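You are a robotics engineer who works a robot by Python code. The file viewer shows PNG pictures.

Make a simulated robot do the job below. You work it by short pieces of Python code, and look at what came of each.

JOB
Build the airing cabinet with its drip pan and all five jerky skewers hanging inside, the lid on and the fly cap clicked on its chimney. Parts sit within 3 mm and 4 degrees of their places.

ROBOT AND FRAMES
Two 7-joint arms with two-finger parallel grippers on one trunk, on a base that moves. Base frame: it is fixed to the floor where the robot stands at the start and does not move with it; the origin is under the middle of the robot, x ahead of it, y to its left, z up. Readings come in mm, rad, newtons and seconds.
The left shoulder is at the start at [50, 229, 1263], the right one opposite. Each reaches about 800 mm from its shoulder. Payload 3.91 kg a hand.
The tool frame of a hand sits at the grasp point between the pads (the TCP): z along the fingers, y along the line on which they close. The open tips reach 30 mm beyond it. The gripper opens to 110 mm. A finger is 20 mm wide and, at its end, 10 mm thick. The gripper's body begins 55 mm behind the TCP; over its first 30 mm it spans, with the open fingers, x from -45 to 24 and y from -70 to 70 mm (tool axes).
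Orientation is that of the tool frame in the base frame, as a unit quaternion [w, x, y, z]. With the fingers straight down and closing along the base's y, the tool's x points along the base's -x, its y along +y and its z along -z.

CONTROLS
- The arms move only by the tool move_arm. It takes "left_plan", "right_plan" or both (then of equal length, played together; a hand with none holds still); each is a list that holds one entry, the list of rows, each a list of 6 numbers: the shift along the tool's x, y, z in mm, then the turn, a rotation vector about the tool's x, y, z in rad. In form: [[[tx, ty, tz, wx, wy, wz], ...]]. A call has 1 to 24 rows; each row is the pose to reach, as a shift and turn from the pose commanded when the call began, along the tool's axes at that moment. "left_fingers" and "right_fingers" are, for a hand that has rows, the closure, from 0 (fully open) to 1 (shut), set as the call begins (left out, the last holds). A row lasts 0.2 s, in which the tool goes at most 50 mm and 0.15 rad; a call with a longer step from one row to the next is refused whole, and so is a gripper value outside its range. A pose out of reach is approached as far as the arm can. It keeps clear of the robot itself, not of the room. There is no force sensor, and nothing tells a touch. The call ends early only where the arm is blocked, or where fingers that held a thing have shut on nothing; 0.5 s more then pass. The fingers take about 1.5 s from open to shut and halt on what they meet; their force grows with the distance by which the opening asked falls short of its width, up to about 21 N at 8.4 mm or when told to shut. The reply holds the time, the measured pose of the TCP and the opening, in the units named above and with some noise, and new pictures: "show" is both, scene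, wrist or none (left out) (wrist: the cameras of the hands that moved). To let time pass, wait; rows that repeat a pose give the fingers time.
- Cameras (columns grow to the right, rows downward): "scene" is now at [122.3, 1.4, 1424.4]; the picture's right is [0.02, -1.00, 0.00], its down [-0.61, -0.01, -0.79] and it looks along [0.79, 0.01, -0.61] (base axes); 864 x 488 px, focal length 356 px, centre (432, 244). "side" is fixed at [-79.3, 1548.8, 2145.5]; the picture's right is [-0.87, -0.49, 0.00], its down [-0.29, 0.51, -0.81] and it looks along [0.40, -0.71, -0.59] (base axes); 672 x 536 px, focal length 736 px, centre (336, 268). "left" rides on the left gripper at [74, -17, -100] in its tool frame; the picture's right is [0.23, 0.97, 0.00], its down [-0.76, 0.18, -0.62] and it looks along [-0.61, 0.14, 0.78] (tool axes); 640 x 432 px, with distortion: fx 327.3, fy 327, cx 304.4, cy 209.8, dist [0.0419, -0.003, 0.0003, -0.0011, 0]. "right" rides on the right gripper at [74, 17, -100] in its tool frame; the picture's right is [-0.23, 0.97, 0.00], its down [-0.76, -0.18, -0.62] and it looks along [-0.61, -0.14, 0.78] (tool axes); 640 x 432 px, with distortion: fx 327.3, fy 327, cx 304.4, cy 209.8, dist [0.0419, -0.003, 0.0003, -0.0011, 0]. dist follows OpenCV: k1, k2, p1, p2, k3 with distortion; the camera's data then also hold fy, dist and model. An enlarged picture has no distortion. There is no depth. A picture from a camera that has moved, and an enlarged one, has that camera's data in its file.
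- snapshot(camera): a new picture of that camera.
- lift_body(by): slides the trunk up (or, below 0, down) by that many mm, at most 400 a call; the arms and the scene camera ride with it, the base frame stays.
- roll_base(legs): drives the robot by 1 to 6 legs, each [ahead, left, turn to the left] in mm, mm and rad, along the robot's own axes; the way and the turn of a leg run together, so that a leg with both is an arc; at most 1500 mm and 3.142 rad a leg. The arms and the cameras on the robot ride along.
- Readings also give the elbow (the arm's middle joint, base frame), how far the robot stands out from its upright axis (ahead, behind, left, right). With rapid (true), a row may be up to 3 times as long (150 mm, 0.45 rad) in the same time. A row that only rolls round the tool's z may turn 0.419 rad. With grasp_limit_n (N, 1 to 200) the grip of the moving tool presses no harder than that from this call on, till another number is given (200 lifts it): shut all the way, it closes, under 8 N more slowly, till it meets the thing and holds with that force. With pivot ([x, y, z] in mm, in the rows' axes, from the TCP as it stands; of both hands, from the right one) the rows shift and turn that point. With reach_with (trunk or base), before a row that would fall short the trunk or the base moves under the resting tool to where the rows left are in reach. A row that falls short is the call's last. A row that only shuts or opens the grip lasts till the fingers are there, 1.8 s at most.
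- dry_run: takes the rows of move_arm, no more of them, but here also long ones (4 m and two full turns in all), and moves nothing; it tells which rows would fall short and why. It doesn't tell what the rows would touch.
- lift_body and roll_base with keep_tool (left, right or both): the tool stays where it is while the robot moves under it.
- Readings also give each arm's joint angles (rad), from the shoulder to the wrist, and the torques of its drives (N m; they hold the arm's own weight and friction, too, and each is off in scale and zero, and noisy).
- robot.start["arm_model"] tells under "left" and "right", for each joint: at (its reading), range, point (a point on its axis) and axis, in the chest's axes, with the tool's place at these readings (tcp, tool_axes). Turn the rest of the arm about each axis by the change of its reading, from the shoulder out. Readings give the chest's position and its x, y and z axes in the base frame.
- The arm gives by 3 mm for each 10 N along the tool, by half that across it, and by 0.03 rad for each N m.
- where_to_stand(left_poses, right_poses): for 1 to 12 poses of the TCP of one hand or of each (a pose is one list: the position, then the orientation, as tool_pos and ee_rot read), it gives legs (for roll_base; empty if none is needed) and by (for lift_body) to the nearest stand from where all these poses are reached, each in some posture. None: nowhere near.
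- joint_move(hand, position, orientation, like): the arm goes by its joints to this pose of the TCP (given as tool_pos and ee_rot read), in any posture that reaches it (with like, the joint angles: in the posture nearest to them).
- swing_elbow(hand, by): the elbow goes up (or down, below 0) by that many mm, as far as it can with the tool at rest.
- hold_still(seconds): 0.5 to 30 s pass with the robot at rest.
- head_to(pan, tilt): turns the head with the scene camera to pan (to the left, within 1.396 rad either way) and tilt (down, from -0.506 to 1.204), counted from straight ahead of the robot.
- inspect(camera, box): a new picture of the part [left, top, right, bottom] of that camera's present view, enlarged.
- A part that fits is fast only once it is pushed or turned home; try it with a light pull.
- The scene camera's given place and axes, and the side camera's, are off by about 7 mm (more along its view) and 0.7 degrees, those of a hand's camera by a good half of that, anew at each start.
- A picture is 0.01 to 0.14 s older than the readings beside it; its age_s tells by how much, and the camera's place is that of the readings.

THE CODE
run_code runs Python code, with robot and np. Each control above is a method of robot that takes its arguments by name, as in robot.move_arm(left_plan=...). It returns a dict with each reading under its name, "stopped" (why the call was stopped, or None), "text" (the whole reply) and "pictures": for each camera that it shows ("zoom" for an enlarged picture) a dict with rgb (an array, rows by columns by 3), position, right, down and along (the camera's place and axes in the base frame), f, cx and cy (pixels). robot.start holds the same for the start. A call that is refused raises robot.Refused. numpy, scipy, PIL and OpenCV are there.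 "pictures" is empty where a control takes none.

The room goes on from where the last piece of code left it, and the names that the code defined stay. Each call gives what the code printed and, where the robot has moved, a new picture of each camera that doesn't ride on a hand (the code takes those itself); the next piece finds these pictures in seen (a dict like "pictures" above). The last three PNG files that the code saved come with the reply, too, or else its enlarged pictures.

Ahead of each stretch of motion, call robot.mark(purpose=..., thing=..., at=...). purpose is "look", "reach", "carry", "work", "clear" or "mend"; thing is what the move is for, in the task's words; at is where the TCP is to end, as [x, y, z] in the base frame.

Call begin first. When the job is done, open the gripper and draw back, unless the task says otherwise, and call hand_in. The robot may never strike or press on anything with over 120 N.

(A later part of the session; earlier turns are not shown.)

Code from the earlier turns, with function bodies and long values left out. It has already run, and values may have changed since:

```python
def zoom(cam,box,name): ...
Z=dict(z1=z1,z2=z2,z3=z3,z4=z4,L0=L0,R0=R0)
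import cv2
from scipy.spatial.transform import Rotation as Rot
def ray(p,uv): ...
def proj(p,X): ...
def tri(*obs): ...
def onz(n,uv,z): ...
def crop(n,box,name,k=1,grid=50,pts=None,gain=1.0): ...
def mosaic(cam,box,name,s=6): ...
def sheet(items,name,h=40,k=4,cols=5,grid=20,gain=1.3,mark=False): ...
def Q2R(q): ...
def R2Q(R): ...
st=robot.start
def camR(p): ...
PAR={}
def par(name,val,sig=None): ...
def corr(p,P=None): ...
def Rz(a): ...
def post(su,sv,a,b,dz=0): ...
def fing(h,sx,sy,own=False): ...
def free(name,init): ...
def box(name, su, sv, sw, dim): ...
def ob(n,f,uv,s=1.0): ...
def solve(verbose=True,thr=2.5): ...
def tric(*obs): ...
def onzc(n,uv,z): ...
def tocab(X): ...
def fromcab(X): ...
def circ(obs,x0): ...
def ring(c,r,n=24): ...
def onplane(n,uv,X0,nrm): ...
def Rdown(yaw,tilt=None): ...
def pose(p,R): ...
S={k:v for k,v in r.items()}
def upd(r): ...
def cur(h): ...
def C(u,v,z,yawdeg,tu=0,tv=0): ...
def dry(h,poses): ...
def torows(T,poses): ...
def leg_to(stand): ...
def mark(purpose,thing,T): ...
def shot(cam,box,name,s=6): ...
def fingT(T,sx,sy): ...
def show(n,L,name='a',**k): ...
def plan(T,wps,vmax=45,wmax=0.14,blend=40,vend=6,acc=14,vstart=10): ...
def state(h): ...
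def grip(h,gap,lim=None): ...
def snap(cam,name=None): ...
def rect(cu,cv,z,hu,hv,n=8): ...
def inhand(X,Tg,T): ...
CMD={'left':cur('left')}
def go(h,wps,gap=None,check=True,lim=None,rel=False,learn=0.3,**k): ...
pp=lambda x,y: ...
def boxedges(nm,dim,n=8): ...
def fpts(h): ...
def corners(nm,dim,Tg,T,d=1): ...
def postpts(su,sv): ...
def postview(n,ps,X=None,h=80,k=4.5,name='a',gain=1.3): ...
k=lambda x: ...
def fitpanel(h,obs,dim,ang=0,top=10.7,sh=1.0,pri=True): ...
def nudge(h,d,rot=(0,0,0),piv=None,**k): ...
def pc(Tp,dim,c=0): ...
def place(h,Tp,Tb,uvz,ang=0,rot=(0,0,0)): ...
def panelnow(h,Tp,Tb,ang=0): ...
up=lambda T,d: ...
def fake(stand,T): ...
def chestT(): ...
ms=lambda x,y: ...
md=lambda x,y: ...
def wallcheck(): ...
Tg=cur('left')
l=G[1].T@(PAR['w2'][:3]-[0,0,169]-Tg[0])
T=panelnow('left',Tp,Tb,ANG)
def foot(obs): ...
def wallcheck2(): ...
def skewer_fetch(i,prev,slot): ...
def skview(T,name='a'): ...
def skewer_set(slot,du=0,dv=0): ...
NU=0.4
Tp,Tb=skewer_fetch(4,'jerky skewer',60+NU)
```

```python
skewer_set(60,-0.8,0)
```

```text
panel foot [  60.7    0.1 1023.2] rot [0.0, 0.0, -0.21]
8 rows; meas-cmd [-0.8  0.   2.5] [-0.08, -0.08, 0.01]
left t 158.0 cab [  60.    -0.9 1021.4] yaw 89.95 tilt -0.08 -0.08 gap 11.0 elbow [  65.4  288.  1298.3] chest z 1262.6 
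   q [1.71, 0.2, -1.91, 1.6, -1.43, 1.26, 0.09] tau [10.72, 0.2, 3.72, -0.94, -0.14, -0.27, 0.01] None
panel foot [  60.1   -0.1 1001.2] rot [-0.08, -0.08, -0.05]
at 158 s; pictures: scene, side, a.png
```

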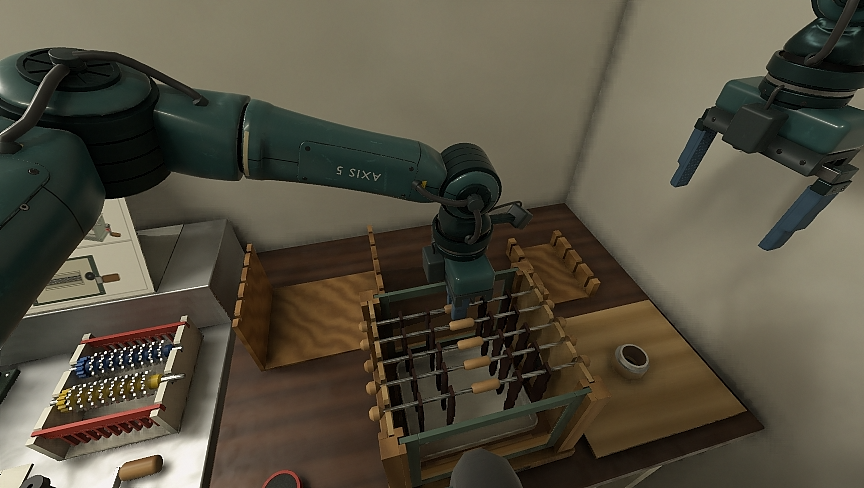

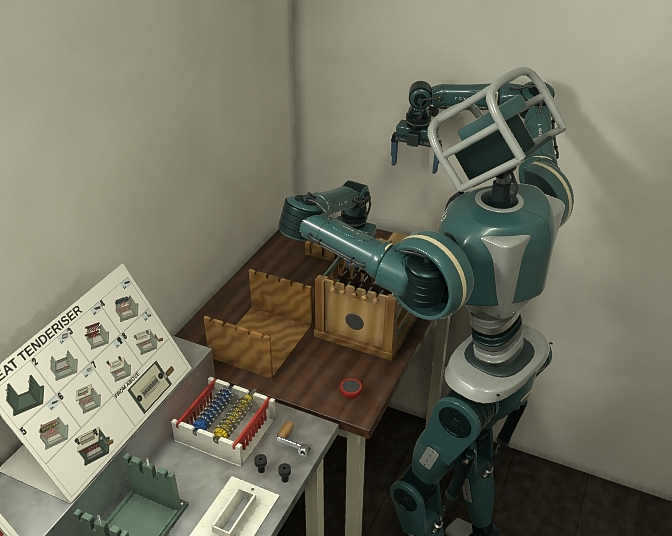

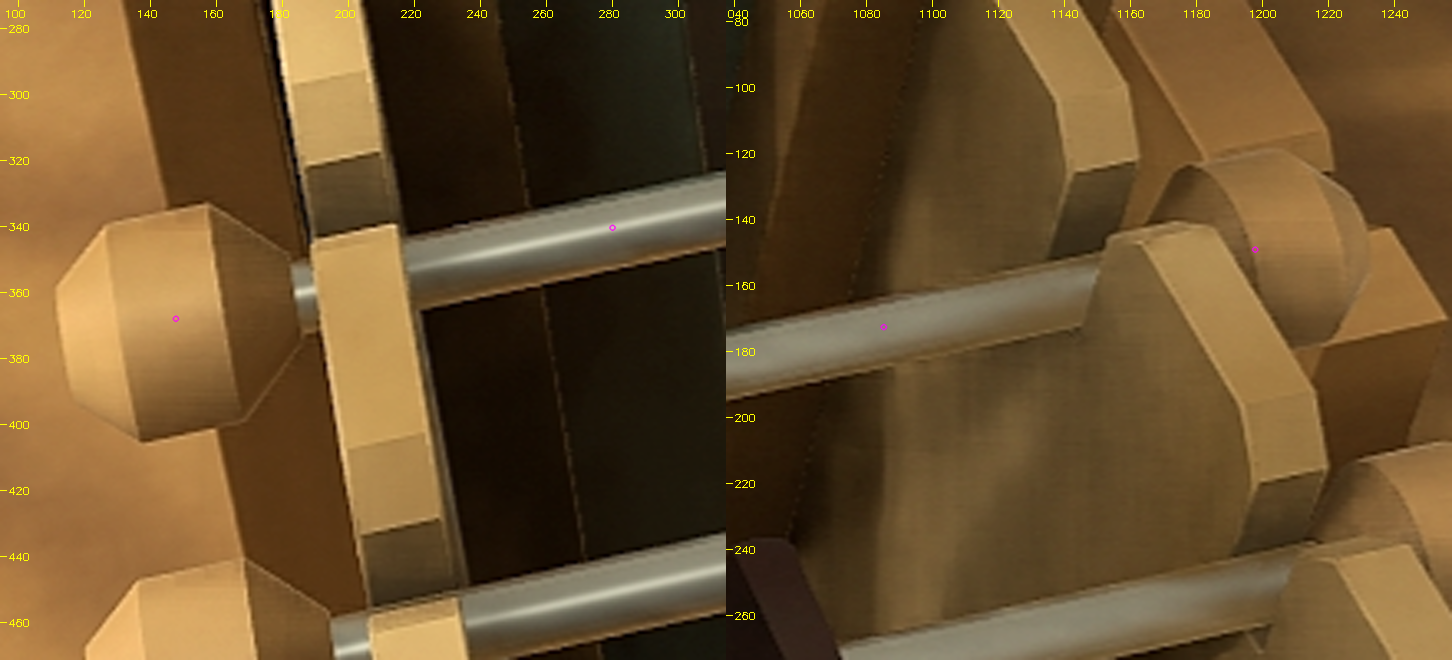

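```python
k_=2.4
capc=circ([('MS',(640+20/k_,1000+54/k_,640+451/k_,1000+391/k_)),('MD',(920+(629-528)/k_,1180+98/k_,920+(939-528)/k_,1180+319/k_)),('ML',(1000+(1164-1056)/k_,210+130/k_,1000+(1448-1056)/k_,210+406/k_))],[535,385,838,27])[0]
cc=tocab(capc[:3]); print(cc,capc[3])
mark('clear','jerky skewer',up(CMD['left'],65)); grip('left',21)
mark('reach','fly cap',C(cc[0],cc[1],854,90))
z0=CMD['left'][0][2]
go('left',[(up(CMD['left'],1085-z0),45,25),C(50,70,1085,90)],vend=30)
go('left',[(C(15,280,1085,90),45,50),(C(cc[0],cc[1],930,90),45,25),C(cc[0],cc[1],885,90)],gap=80,vstart=30,vend=3)
shot('scene',[345,255,620,480],'v1'); shot('left',[120,0,470,270],'h7',s=2)
P=np.array([fromcab([u+0.3,v,999.3]) for u in(-60,-30,0,30,60) for v in(-130.3,0,130.3)])
crop('v1',[0,0,2000,1500],'a',0.9,100,pts=proj(corr('v1'),P),gain=1.3)
crop('h7',[0,0,2000,1500],'b',1.3,50,pts=proj(corr('h7'),ring(capc[:3],capc[3])))
```

```text
[-60.6 279.8 836.7] 26.732288194964763
left t 158.7 cab [  60.6   -0.3 1018.1] yaw 89.95 tilt -0.08 -0.08 gap 21.1 elbow [  66.9  285.6 1298.5] chest z 1262.9 
   q [1.71, 0.2, -1.91, 1.6, -1.44, 1.25, 0.09] tau [12.78, 1.23, 5.95, -0.33, 0.02, 0.04, -0.01] None
4 rows; meas-cmd [ 1.8 -3.5 -1.4] [-0.33, -0.15, 0.11]
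left t 159.9 cab [  51.8   66.5 1083.6] yaw 90.11 tilt -0.33 -0.15 gap 21.1 elbow [  61.7  363.2 1338.2] chest z 1262.6 
   q [1.86, 0.43, -1.87, 1.86, -1.36, 1.33, 0.11] tau [11.58, 0.67, 5.56, -1.09, 0.14, 0.14, -0.04] None
11 rows; meas-cmd [-2.3  1.7 -1.7] [0.25, 0.07, -0.05]
left t 162.5 cab [-62.9 281.5 883.3] yaw 89.95 tilt 0.25 0.07 gap 80.5 elbow [  -4.1  537.7 1211.5] chest z 1263.7 
   q [1.34, 1.05, -2.19, 2.37, -2.3, 1.13, 0.26] tau [7.13, 2.26, 2.8, 3.52, 0.13, 0.05, -0.09] None
at 162 s; pictures: scene, side, a.png, b.png
```

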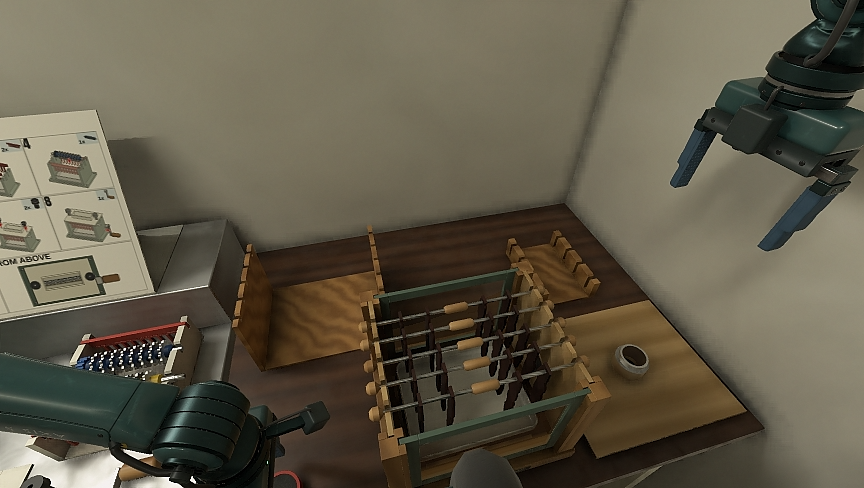

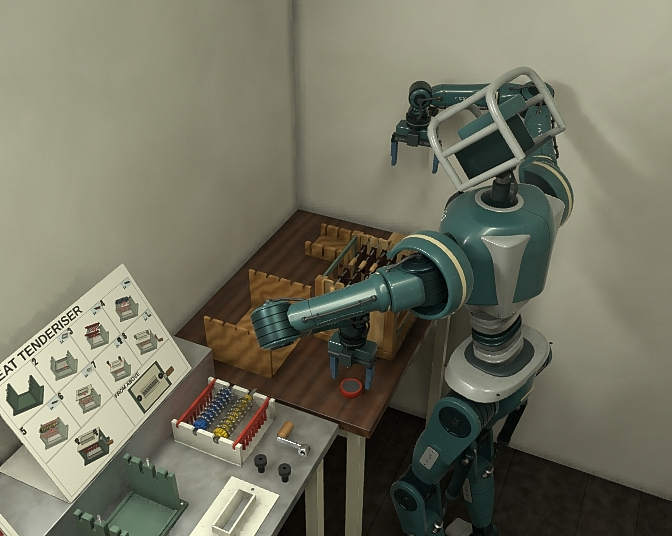

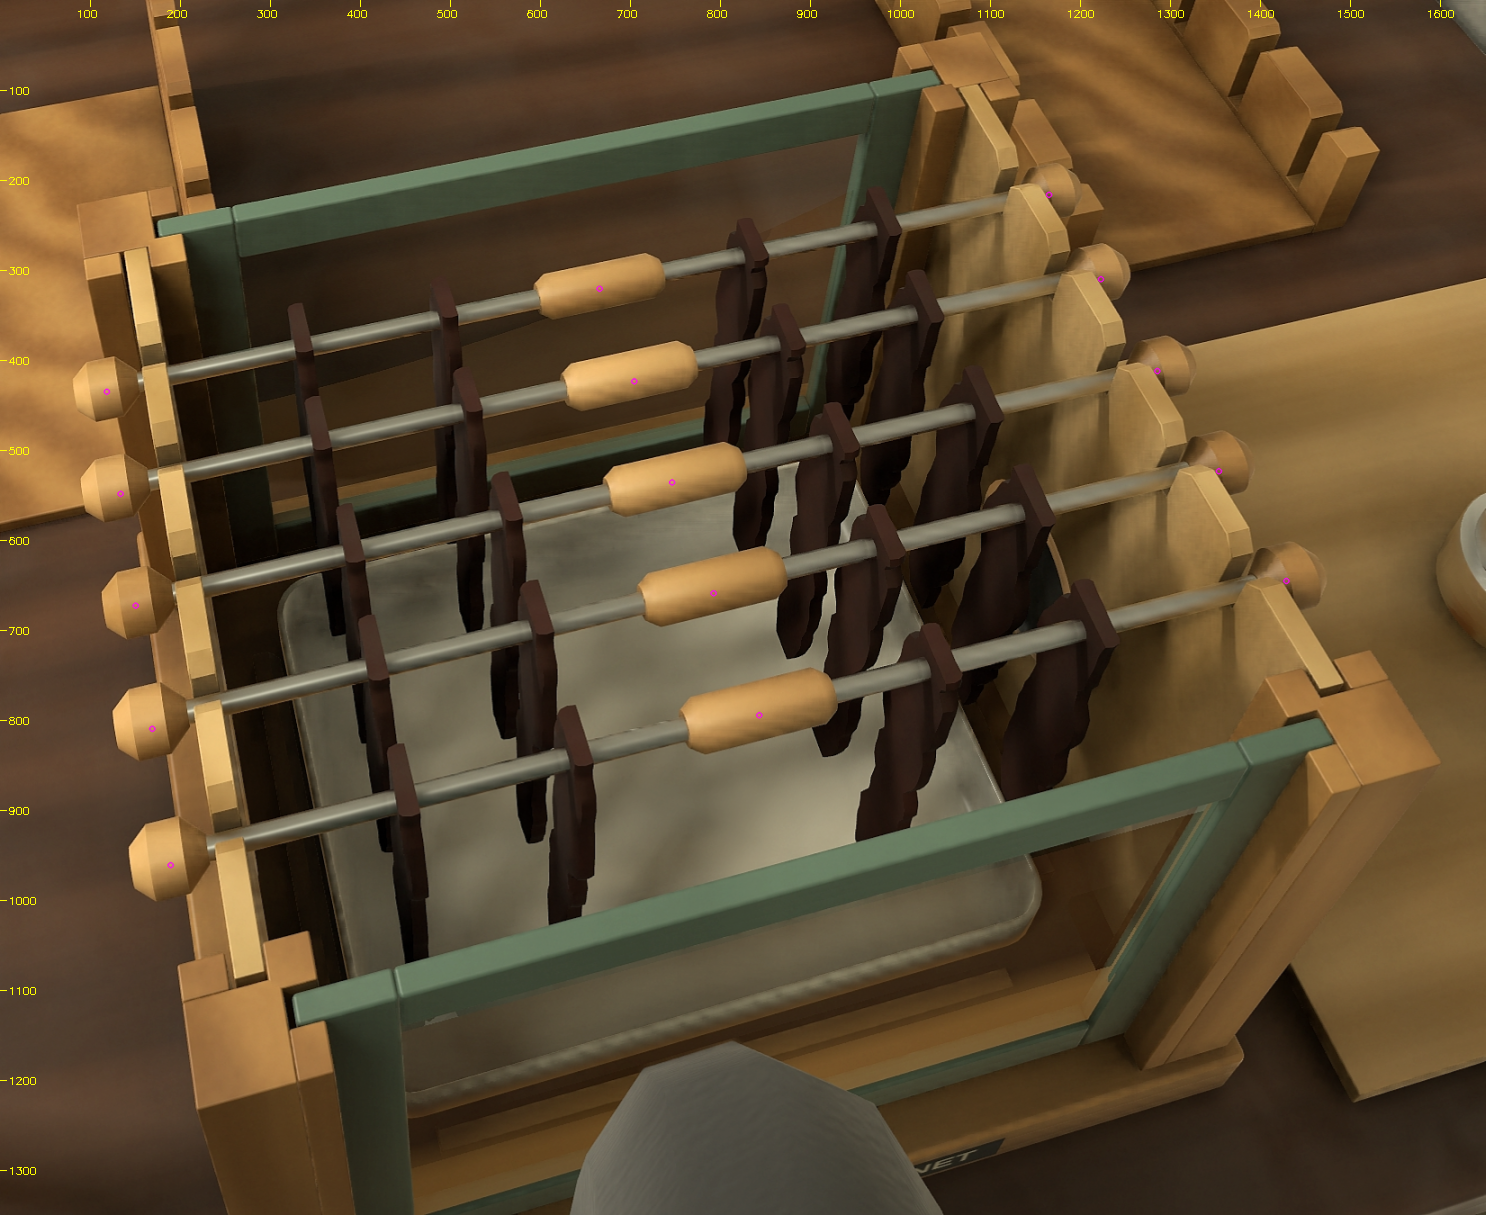

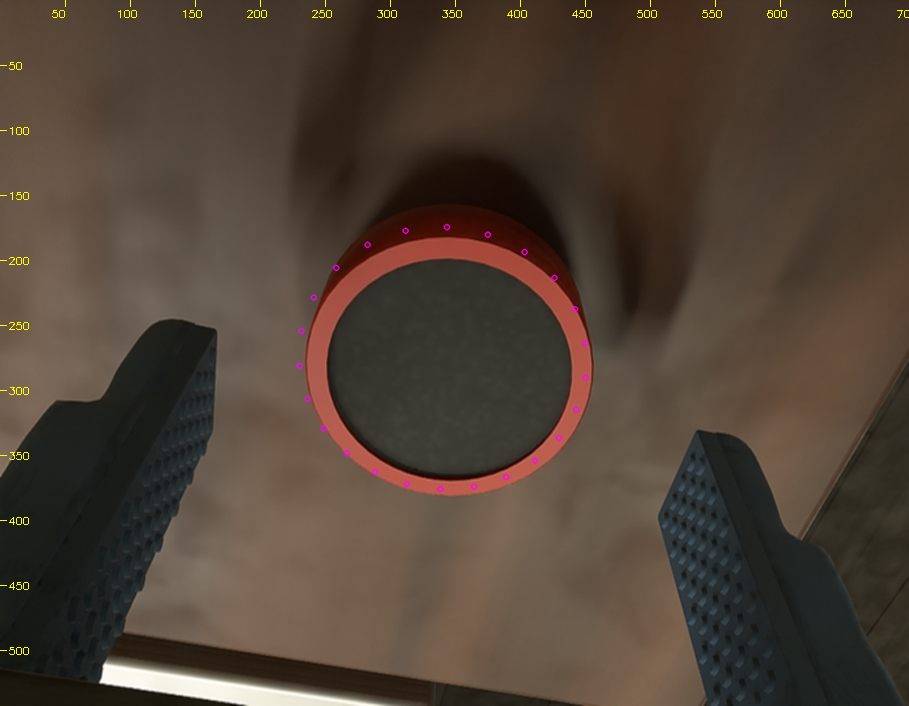

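```python
AM=st['arm_model']
def fk(h,q):
    m=AM[h]; R=np.eye(3); t=np.zeros(3); P=[];A=[]
    for i in range(7):
        p=np.array(m['point'][i]); a=np.array(m['axis'][i]); P.append(R@p+t); A.append(R@a)
        Ri=Rot.from_rotvec(a*(q[i]-m['at'][i])).as_matrix(); t=R@(p-Ri@p)+t; R=R@Ri
    return R@m['tcp']+t,R@np.array(m['tool_axes']).T,np.array(P),np.array(A)
def elbows(h,ps):
    q=np.array(S[h+'_joint angles']); c,Rc=chestT(); out=[]
    for p,R in ps:
        for it in range(8):
            x,Rx,P,A=fk(h,q); e=np.r_[(Rc.T@(p-c)-x)/300,Rot.from_matrix(Rc.T@R@Rx.T).as_rotvec()]
            J=np.vstack([np.cross(A,x-P).T/300,A.T]); q=q+0.6*np.linalg.pinv(J)@e
        out.append(tocab(c+Rc@P[3]))
    return np.array(out)
lc=tocab(PAR['lid'][:3]); G=C(lc[0],lc[1],867,90)
print(elbows('right',plan(cur('right'),[up(G,100),G,up(G,225),C(0,0,1090,90)]))[::2])
shot('side',[380,380,492,469],'fl'); Z['fl']['shot']='side0'; crop('fl',[0,0,672,536],'a',1,50,gain=1.5)
```

```text
[[-290.1 -373.  1379.7]
 [-285.6 -380.6 1355.7]
 [-270.1 -383.4 1325.6]
 [-243.  -377.6 1289. ]
 [-249.4 -379.7 1297.5]
 [-278.  -384.7 1332.2]
 [-275.9 -375.8 1360.1]
 [-228.8 -346.8 1377.5]
 [-176.  -299.  1390.9]
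 [-140.7 -252.3 1395.7]]
at 162 s; pictures: a.png
```

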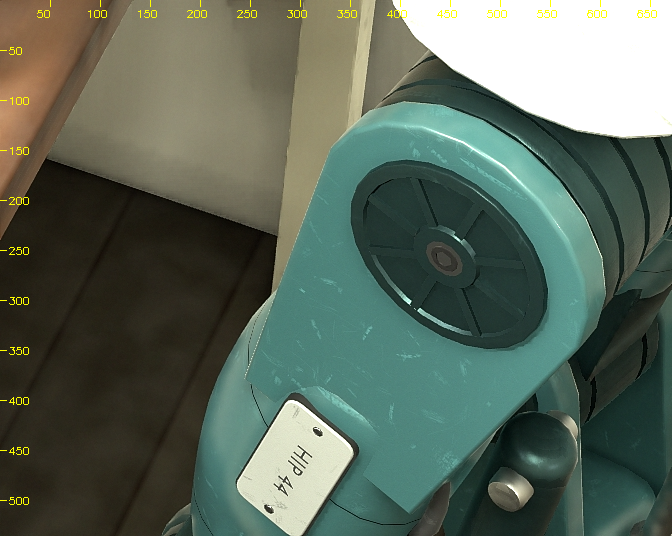

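```python
print([tocab(onzc('fl',uv,0)) for uv in [(50,158),(275,235)]])
shot('side',[560,430,672,519],'fl2'); Z['fl2']['shot']='side0'
g=Z['fl2']['rgb'].astype(float).mean(2)
for x in (50,300,620):
    col=cv2.GaussianBlur(g,(0,0),1.5)[:,x]; y=np.argmin(np.diff(col))+.5; print(x,y,tocab(onzc('fl2',(x,y),0)))
```

```text
[array([  88. , -457.7,    0. ]), array([ -69.6, -456.2,    0. ])]
50 220.5 [-616.9 -456.4    0. ]
300 304.5 [-764. -456.    0.]
620 411.5 [-944.6 -456.     0. ]
at 162 s; pictures: 532_zoom.png
```

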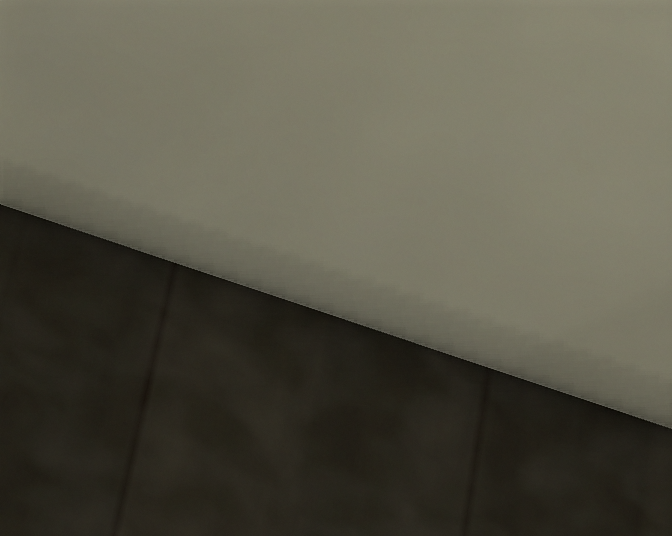

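```python
mark('reach','lid',G)
r=upd(robot.swing_elbow(hand='right',by=75)); state('right'); print(r['text'][-300:])
print(elbows('right',plan(cur('right'),[up(G,100),G,up(G,225),C(0,0,1090,90)]))[::2])
print(dry('right',[up(G,100),G,up(G,225),C(0,0,1090,90),C(0,0,1050,90)]))
```

```text
right t 163.5 cab [   1.4 -291.  1189.5] yaw 92.79 tilt -0.09 -0.57 gap 109.9 elbow [-294.1 -344.  1435.4] chest z 1263.5 
   q [2.48, 0.77, -2.51, 1.67, -0.97, 1.34, 1.75] tau [10.72, -4.9, 5.76, -3.39, -0.12, 0.29, 0.0] None
can: row 1
trunk travel left (down, up): [-483.0, 20.0]
robot x, y, heading: [253.0, 215.6, -0.22]
stands out: [537.0, 295.0, 557.0, 510.0]
chest position: [251.4, 215.3, 1263.5]
chest axes: [[0.9754, -0.2205, 0.0001], [0.2205, 0.9754, -0.0003], [-0.0001, 0.0003, 1.0]]
head pan, tilt: [0.049, 0.731]
[[-289.2 -343.7 1431.9]
 [-275.1 -352.5 1409.5]
 [-247.5 -356.8 1376.4]
 [-212.4 -352.7 1331. ]
 [-219.7 -354.3 1341.3]
 [-257.2 -357.8 1384.3]
 [-265.1 -343.5 1417.3]
 [-224.4 -305.9 1436.8]
 [-181.6 -252.7 1449.3]
 [-154.3 -205.6 1452. ]]
every row is in reach
at 163 s; pictures: scene, side
```

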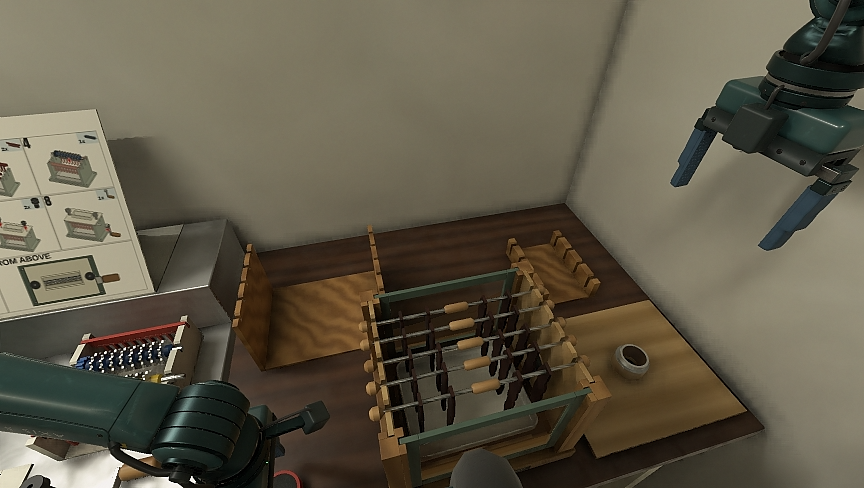

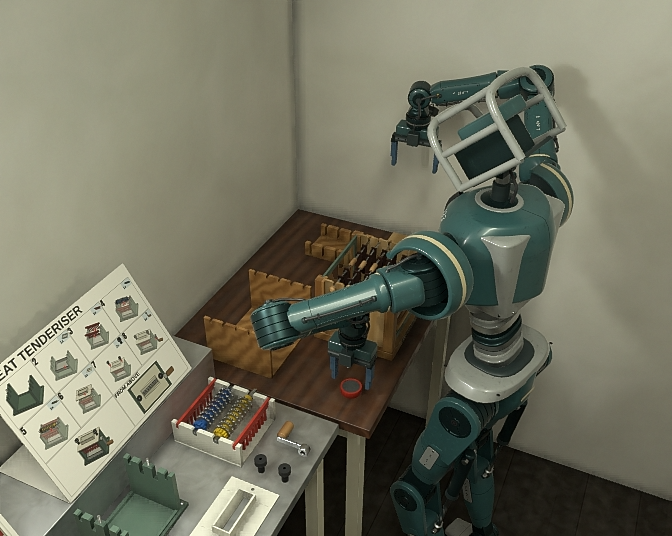

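```python
CMD['right']=cur('right')
go('right',[up(G,200)],gap=80,vend=25)
assert tocab(S['right_elbow'])[1]>-366
go('right',[(up(G,10),40,0),(G,5,0)],vstart=25,vend=2)
grip('right',0); Tg=cur('right')
assert 48<S['right_finger_gap']<56
l=G[1].T@(PAR['lid'][:3]-Tg[0]); l[1]=0
Tp=(Tg[0]+Tg[1]@l,Rz(PAR['lid'][3])); Tb=Tg
mark('carry','lid',place('right',Tp,Tb,[0,0,1020]))
go('right',[up(CMD['right'],40)],vstart=5)
T=panelnow('right',Tp,Tb)
LD=PAR['lidd']; print(LD)
def lidc(T,dz=0): return np.array([T[0]+T[1]@[a*LD[0],b*LD[1],dz] for a in(-1,1) for b in(1,-1)])
shot('scene',[500,240,830,480],'u1',s=3); crop('u1',[0,0,2000,2000],'a',1.2,50,pts=proj(corr('u1'),lidc(T)))
```

```text
5 rows; meas-cmd [2.7 1.2 1. ] [0.01, 0.32, 0.36]
right t 164.9 cab [ -10.4 -296.9 1068. ] yaw 90.36 tilt 0.01 0.32 gap 79.8 elbow [-287.6 -385.5 1341.4] chest z 1263.7 
   q [2.04, 0.97, -2.22, 1.77, -1.35, 1.28, 1.94] tau [11.83, -3.36, 6.11, -1.58, -0.16, 0.11, -0.08] None
Traceback (most recent call last):
  File "code73", line 4, in <module>
    assert tocab(S['right_elbow'])[1]>-366
           ^^^^^^^^^^^^^^^^^^^^^^^^^^^^^^^
AssertionError
at 165 s; pictures: scene, side
```

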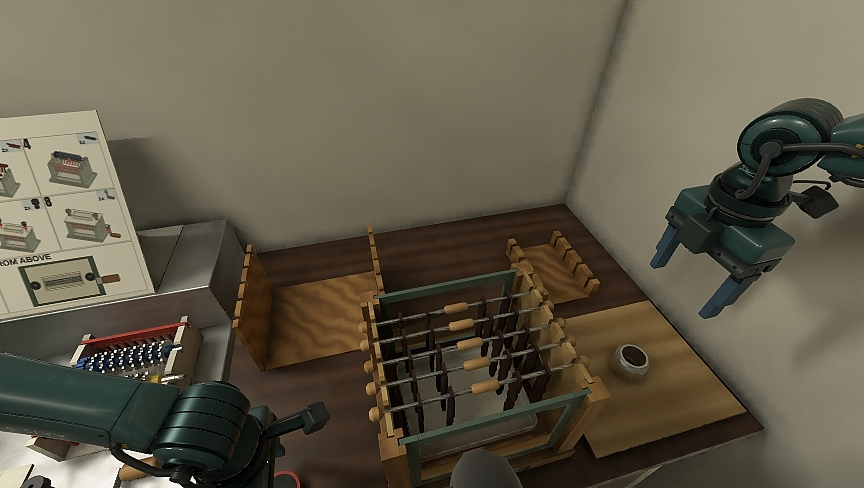

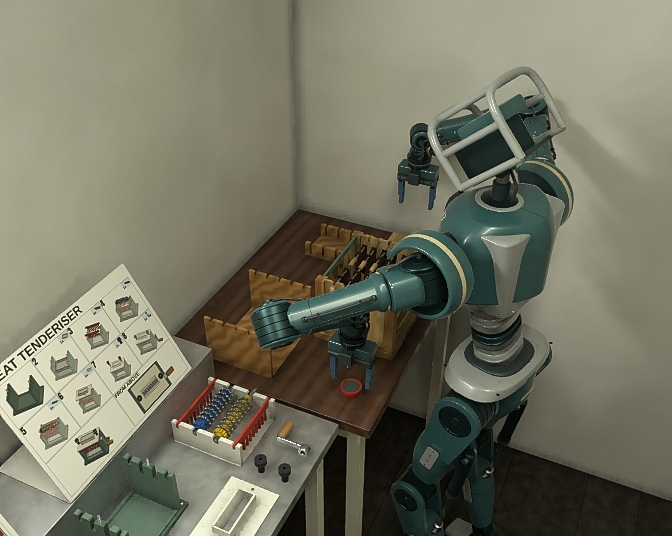

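```python
print(S['stands out'])
go('right',[(C(30,-272,1020,90),35,30),(C(-8,-296,912,90),35,12),(up(G,10),25,0),(G,5,0)],vend=2)
grip('right',0); Tg=cur('right')
assert 48<S['right_finger_gap']<56
l=G[1].T@(PAR['lid'][:3]-Tg[0]); l[1]=0
Tp=(Tg[0]+Tg[1]@l,Rz(PAR['lid'][3])); Tb=Tg
print(S['stands out'])
print(elbows('right',plan(cur('right'),[up(G,55),C(55,-295,990,90),C(55,-292,1088,90),C(0,0,1088,90)],blend=20)))
```

```text
[520.0, 295.0, 556.0, 548.0]
10 rows; meas-cmd [-3.2 -1.1  0.4] [0.17, 0.16, -0.21]
right t 167.4 cab [ -16.4 -299.2  867.4] yaw 89.79 tilt 0.17 0.15 gap 79.8 elbow [-240.3 -380.4 1237.2] chest z 1263.2 
   q [1.5, 0.87, -2.16, 1.56, -1.61, 0.93, 1.98] tau [12.82, -0.23, 5.43, -0.22, -0.16, 0.1, 0.03] None
right t 168.5 cab [ -15.9 -299.2  867.7] yaw 89.79 tilt 0.16 -0.01 gap 53.5 elbow [-240.3 -380.4 1237.2] chest z 1263.2 
   q [1.5, 0.87, -2.16, 1.56, -1.61, 0.93, 1.98] tau [12.52, -0.16, 5.73, -0.2, -0.15, 0.18, 0.0] None
[516.0, 295.0, 557.0, 527.0]
[[-248.  -380.  1245.3]
 [-254.7 -383.5 1258. ]
 [-246.4 -379.7 1270.1]
 [-228.7 -370.5 1279.7]
 [-221.8 -365.3 1293.7]
 [-228.3 -366.5 1311. ]
 [-231.2 -365.  1326.2]
 [-224.4 -359.9 1331.3]
 [-213.3 -351.7 1336.3]
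 [-198.5 -339.9 1341.5]
 [-181.  -324.1 1346.7]
 [-161.8 -304.  1351.6]
 [-145.  -283.1 1355.2]
 [-134.2 -267.5 1357.3]
 [-129.  -259.4 1358.2]]
at 169 s; pictures: scene, side
```

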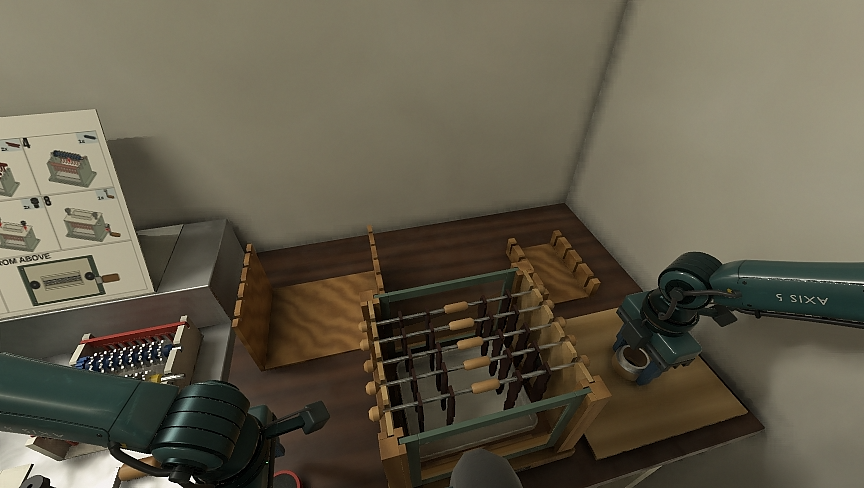

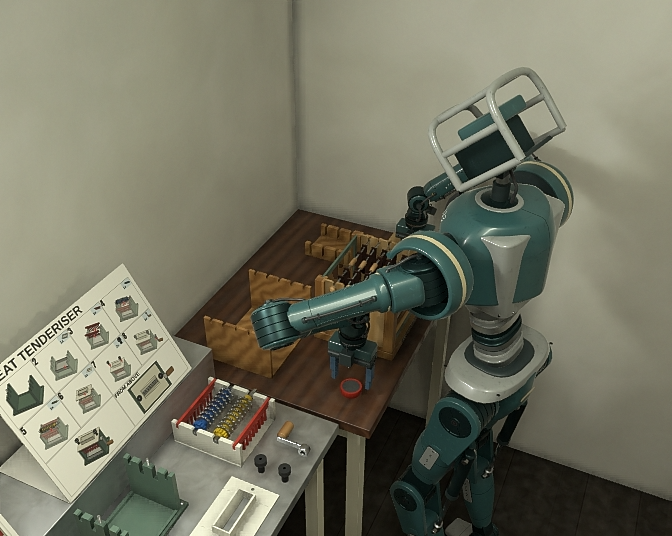

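```python
F=place('right',Tp,Tb,[0,0,1033]); mark('carry','lid',up(F,-13))
go('right',[(C(-10,-296,880,90),10,8),(C(10,-288,925,90),25,20),(C(50,-288,990,90),40,30),(C(50,-288,1095,90),40,22),(up(F,28),45,15),(up(F,8),20,0),(F,4,0)],vstart=5,vend=2)
T=panelnow('right',Tp,Tb)
LD=PAR['lidd']; print(LD)
def lidc(T,dz=0): return np.array([T[0]+T[1]@[a*LD[0],b*LD[1],dz] for a in(-1,1) for b in(1,-1)])
def lidview(T):
    shot('scene',[345,235,640,470],'u1'); shot('side',[300,195,440,320],'u2'); Z['u2']['shot']='side0'
    it=[(n,proj(corr(n),x)[0],str(i)) for n in('u1','u2') for i,x in enumerate(lidc(T))]; print(it)
    sheet(it,'a',h=50,k=4,cols=4,grid=20,mark=True); crop('u2',[0,0,2000,2000],'b',1.2,50)
lidview(T)
```

```text
19 rows; meas-cmd [ 0.6 -0.5  1.1] [-0.0, 0.0, -0.01]
right t 172.7 cab [   0.5   -1.7 1068.3] yaw 89.79 tilt 0.16 -0.01 gap 53.5 elbow [-123.2 -258.6 1349.6] chest z 1263.2 
   q [1.88, 0.31, -1.92, 1.89, -1.35, 1.25, 2.76] tau [13.32, 0.18, 6.93, -1.71, -0.12, 0.13, 0.03] None
panel foot [   0.6   -0.5 1034.1] rot [-0.0, 0.0, -0.01]
[114.9 134.8   6.5]
[('u1', array([ 185.2, 1341.1]), '0'), ('u1', array([1675.6,  929. ]), '1'), ('u1', array([ 54.7, 277.7]), '2'), ('u1', array([1112. ,   82.2]), '3'), ('u2', array([576.1, 611.6]), '0'), ('u2', array([788.5, 282.5]), '1'), ('u2', array([ 74.7, 471.6]), '2'), ('u2', array([326.9, 168. ]), '3')]
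at 173 s; pictures: scene, side, a.png, b.png
```

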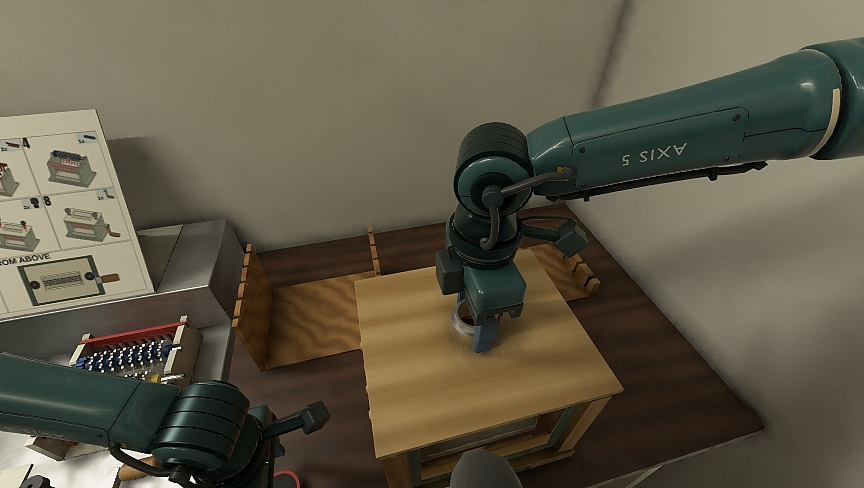

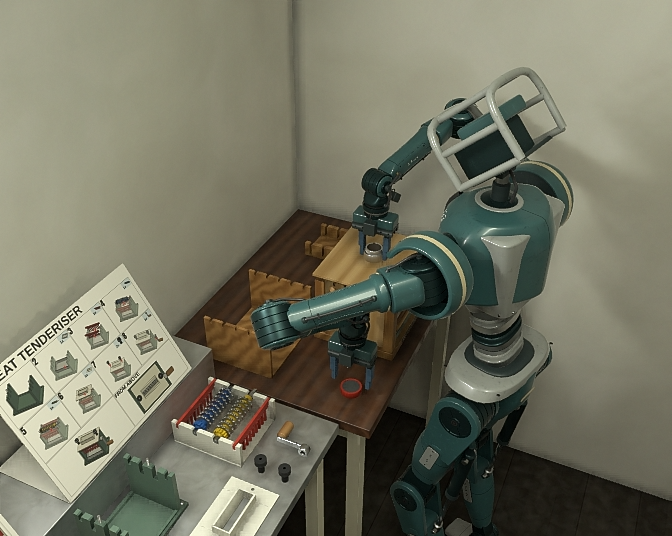

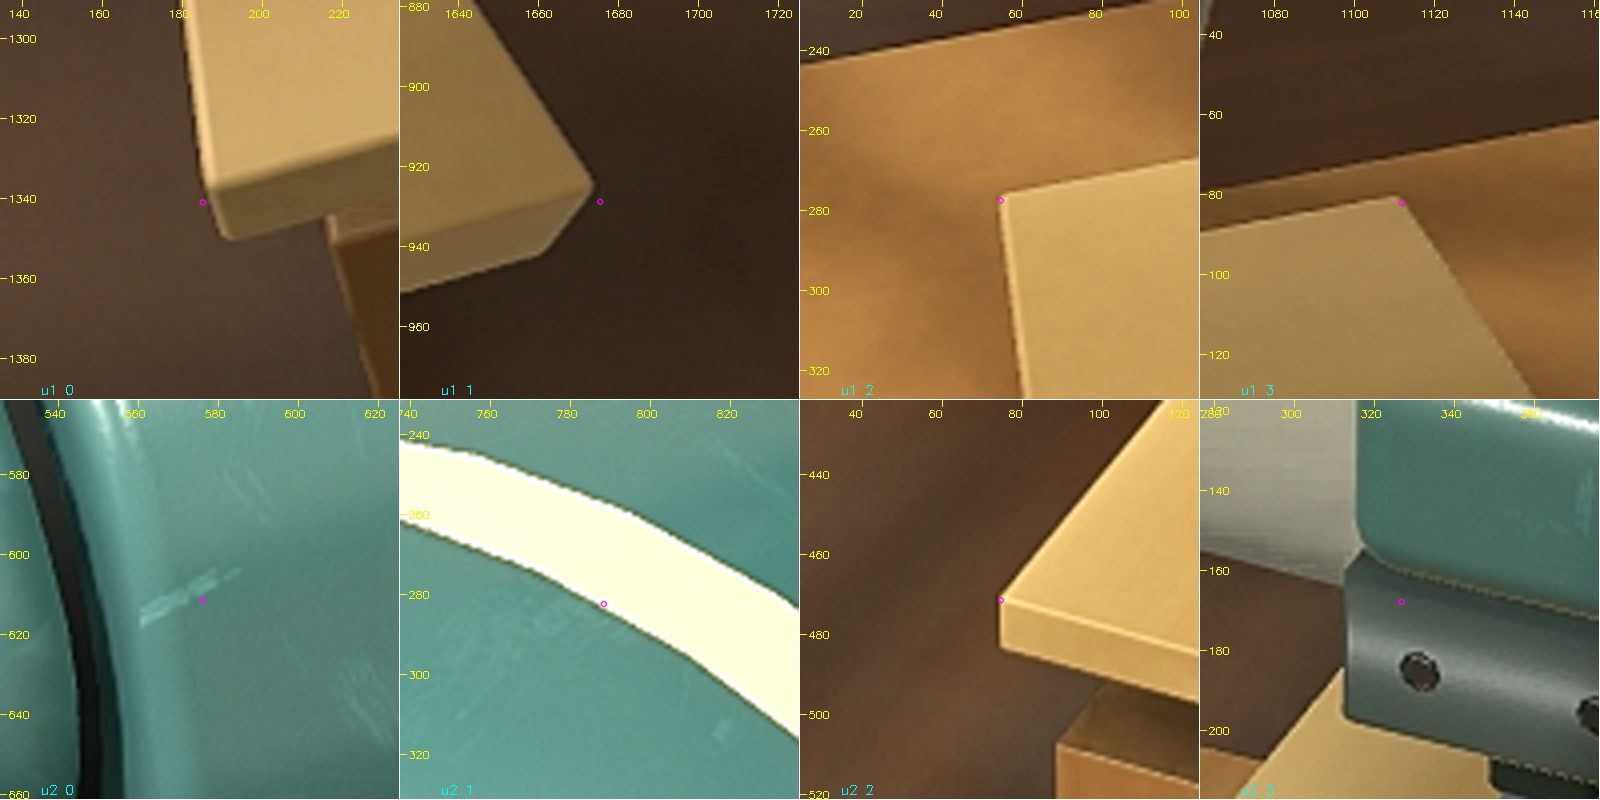

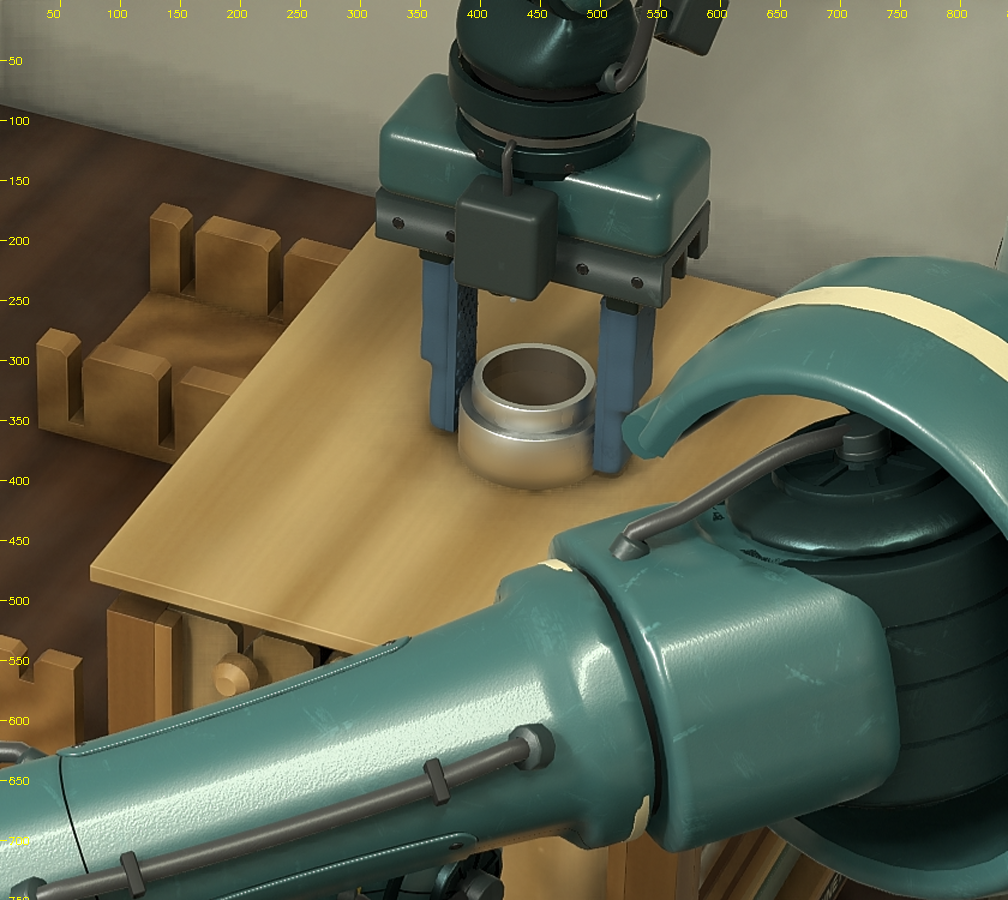

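```python
p,R=cur('right'); Rc=Rz(PAR['cab'][3]); d=np.array([-0.6,0.3,0])
go('right',[((p+Rc@(d+[0,0,-5]),R),2.5,0),((p+Rc@(d+[0,0,-14.5]),R),2.5,0)],rel=True,vstart=2,vend=1.5,acc=1)
panelnow('right',Tp,Tb)
TL=(fromcab([0,0,1020.2]),Rc); lidview(TL)
```

```text
7 rows; meas-cmd [1.  0.8 1.1] [-0.16, 0.01, -0.01]
right t 174.2 cab [   0.6   -0.2 1054.1] yaw 89.79 tilt 0.00 0.00 gap 53.5 elbow [-122.1 -259.6 1340.9] chest z 1263.3 
   q [1.86, 0.31, -1.94, 1.9, -1.38, 1.23, 2.77] tau [11.54, -0.11, 6.05, -1.37, -0.11, 0.02, -0.03] None
panel foot [   0.6    0.9 1019.9] rot [-0.16, 0.01, -0.01]
[('u1', array([ 192.9, 1372. ]), '0'), ('u1', array([1646.9,  965.6]), '1'), ('u1', array([ 62.2, 318.3]), '2'), ('u1', array([1101. ,  122.6]), '3'), ('u2', array([575.2, 639.2]), '0'), ('u2', array([786.8, 308.6]), '1'), ('u2', array([ 75.8, 498.6]), '2'), ('u2', array([326.9, 193.5]), '3')]
at 174 s; pictures: scene, side, a.png, b.png
```

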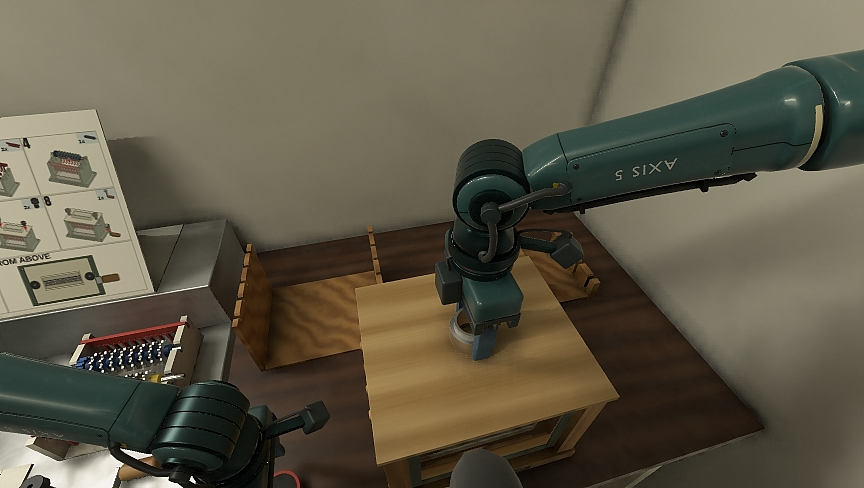

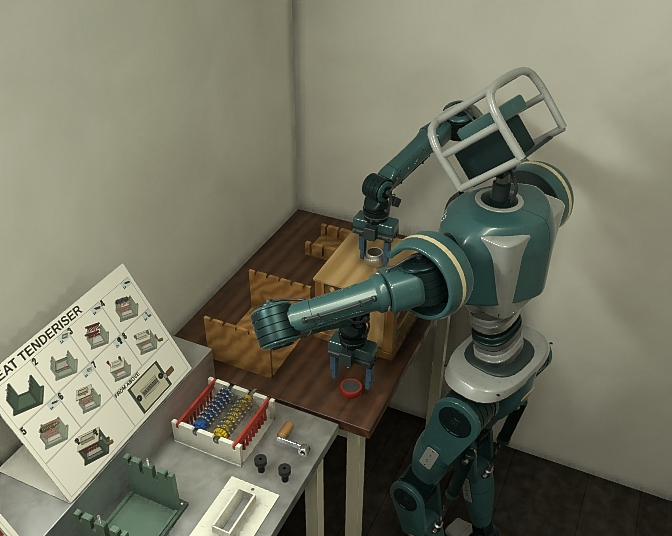

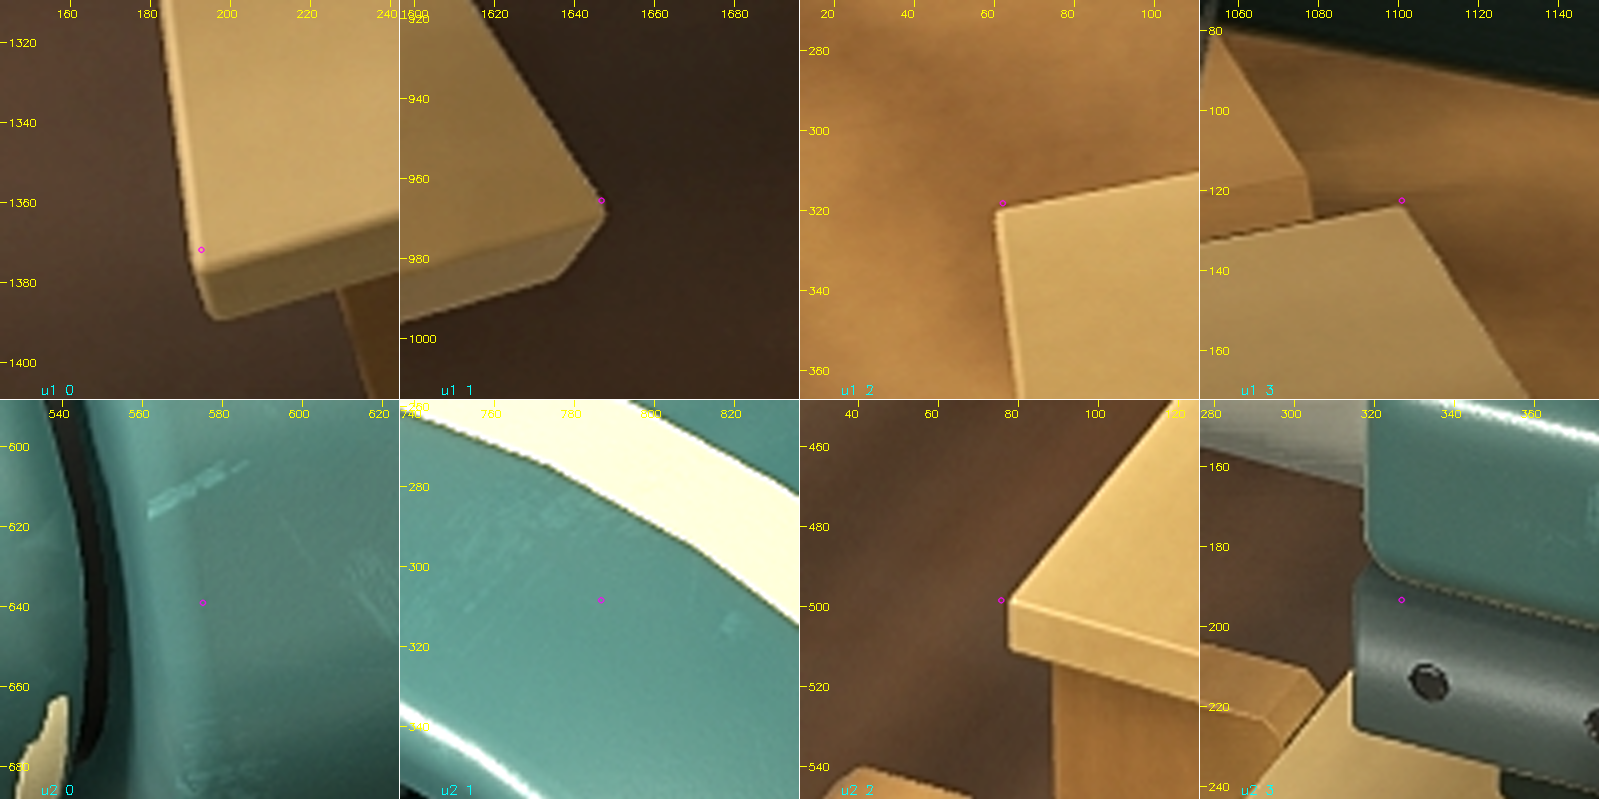

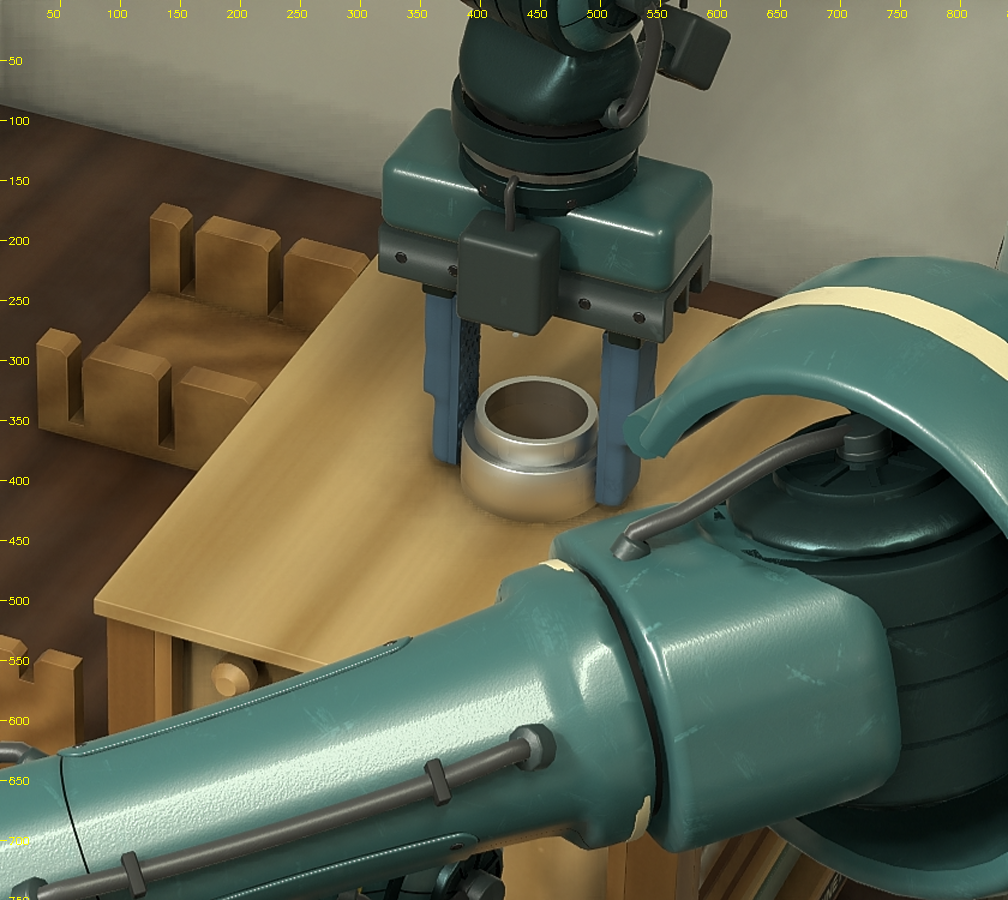

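```python
E=C(70,-225,1150,90); mark('clear','lid',E)
grip('right',80)
go('right',[(up(CMD['right'],75),45,28),E],vend=10)
G=C(cc[0],cc[1],854.5,90); mark('reach','fly cap',G)
go('left',[(up(G,8),15,0),(G,4,0)],vend=2)
grip('left',0); Tg=cur('left')
assert 48<S['left_finger_gap']<56
shot('left',[150,50,470,270],'h8',s=2)
mark('carry','fly cap',C(-0.9,0,1074,156))
F=C(-0.9,0,1093,156)
go('left',[(C(cc[0],cc[1],915,90),30,25),(C(20,270,1135,120),45,60),(up(F,35),45,22),(up(F,8),20,0),(F,4,0)],vstart=6,vend=2)
shot('left',[150,20,470,270],'h9',s=2); shot('scene',[400,280,544,361],'u3'); shot('side',[320,205,432,294],'u4'); Z['u4']['shot']='side0'
crop('h9',[0,0,2000,2000],'a',1.6,50); crop('u3',[200,0,660,488],'b',2.2,50,gain=1.3)
```

```text
right t 175.0 cab [  -0.9   -0.1 1052.2] yaw 89.79 tilt 0.00 0.00 gap 79.5 elbow [-122.6 -258.1 1341.5] chest z 1263.2 
   q [1.86, 0.3, -1.94, 1.9, -1.39, 1.22, 2.77] tau [12.47, -0.23, 6.3, -1.19, -0.09, 0.18, -0.02] None
9 rows; meas-cmd [0.6 0.1 1.3] [0.08, 0.08, -0.21]
right t 177.4 cab [  70.6 -224.9 1151.3] yaw 89.79 tilt 0.08 0.08 gap 79.5 elbow [-202.4 -342.8 1351.5] chest z 1263.3 
   q [1.96, 0.69, -1.9, 1.52, -1.27, 1.52, 2.04] tau [14.37, -2.68, 6.5, -2.03, -0.17, 0.12, 0.03] None
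4 rows; meas-cmd [-0.8  2.6 -1. ] [0.25, 0.07, -0.05]
left t 178.4 cab [-61.3 282.4 853.5] yaw 89.95 tilt 0.25 0.07 gap 80.5 elbow [  -8.2  536.3 1192.2] chest z 1263.0 
   q [1.21, 1.03, -2.14, 2.29, -2.37, 1.1, 0.25] tau [6.29, 2.26, 3.01, 3.12, -0.04, 0.0, 0.02] None
left t 179.7 cab [-61.4 282.4 853.5] yaw 89.95 tilt 0.25 0.07 gap 52.9 elbow [  -8.2  536.3 1192.2] chest z 1263.0 
   q [1.21, 1.03, -2.14, 2.29, -2.37, 1.1, 0.25] tau [7.01, 2.4, 3.0, 3.9, 0.02, 0.03, -0.04] None
18 rows; meas-cmd [ 0.9 -0.2  0.6] [0.03, 0.11, -0.17]
left t 183.7 cab [  -0.    -0.2 1093.6] yaw 155.83 tilt 0.03 0.11 gap 52.9 elbow [  63.2  288.2 1327. ] chest z 1262.6 
   q [1.78, 0.21, -1.73, 1.78, -1.39, 1.42, 1.43] tau [11.56, 1.02, 5.45, -1.06, -0.01, 0.09, -0.04] None
at 184 s; pictures: scene, side, a.png, b.png
```

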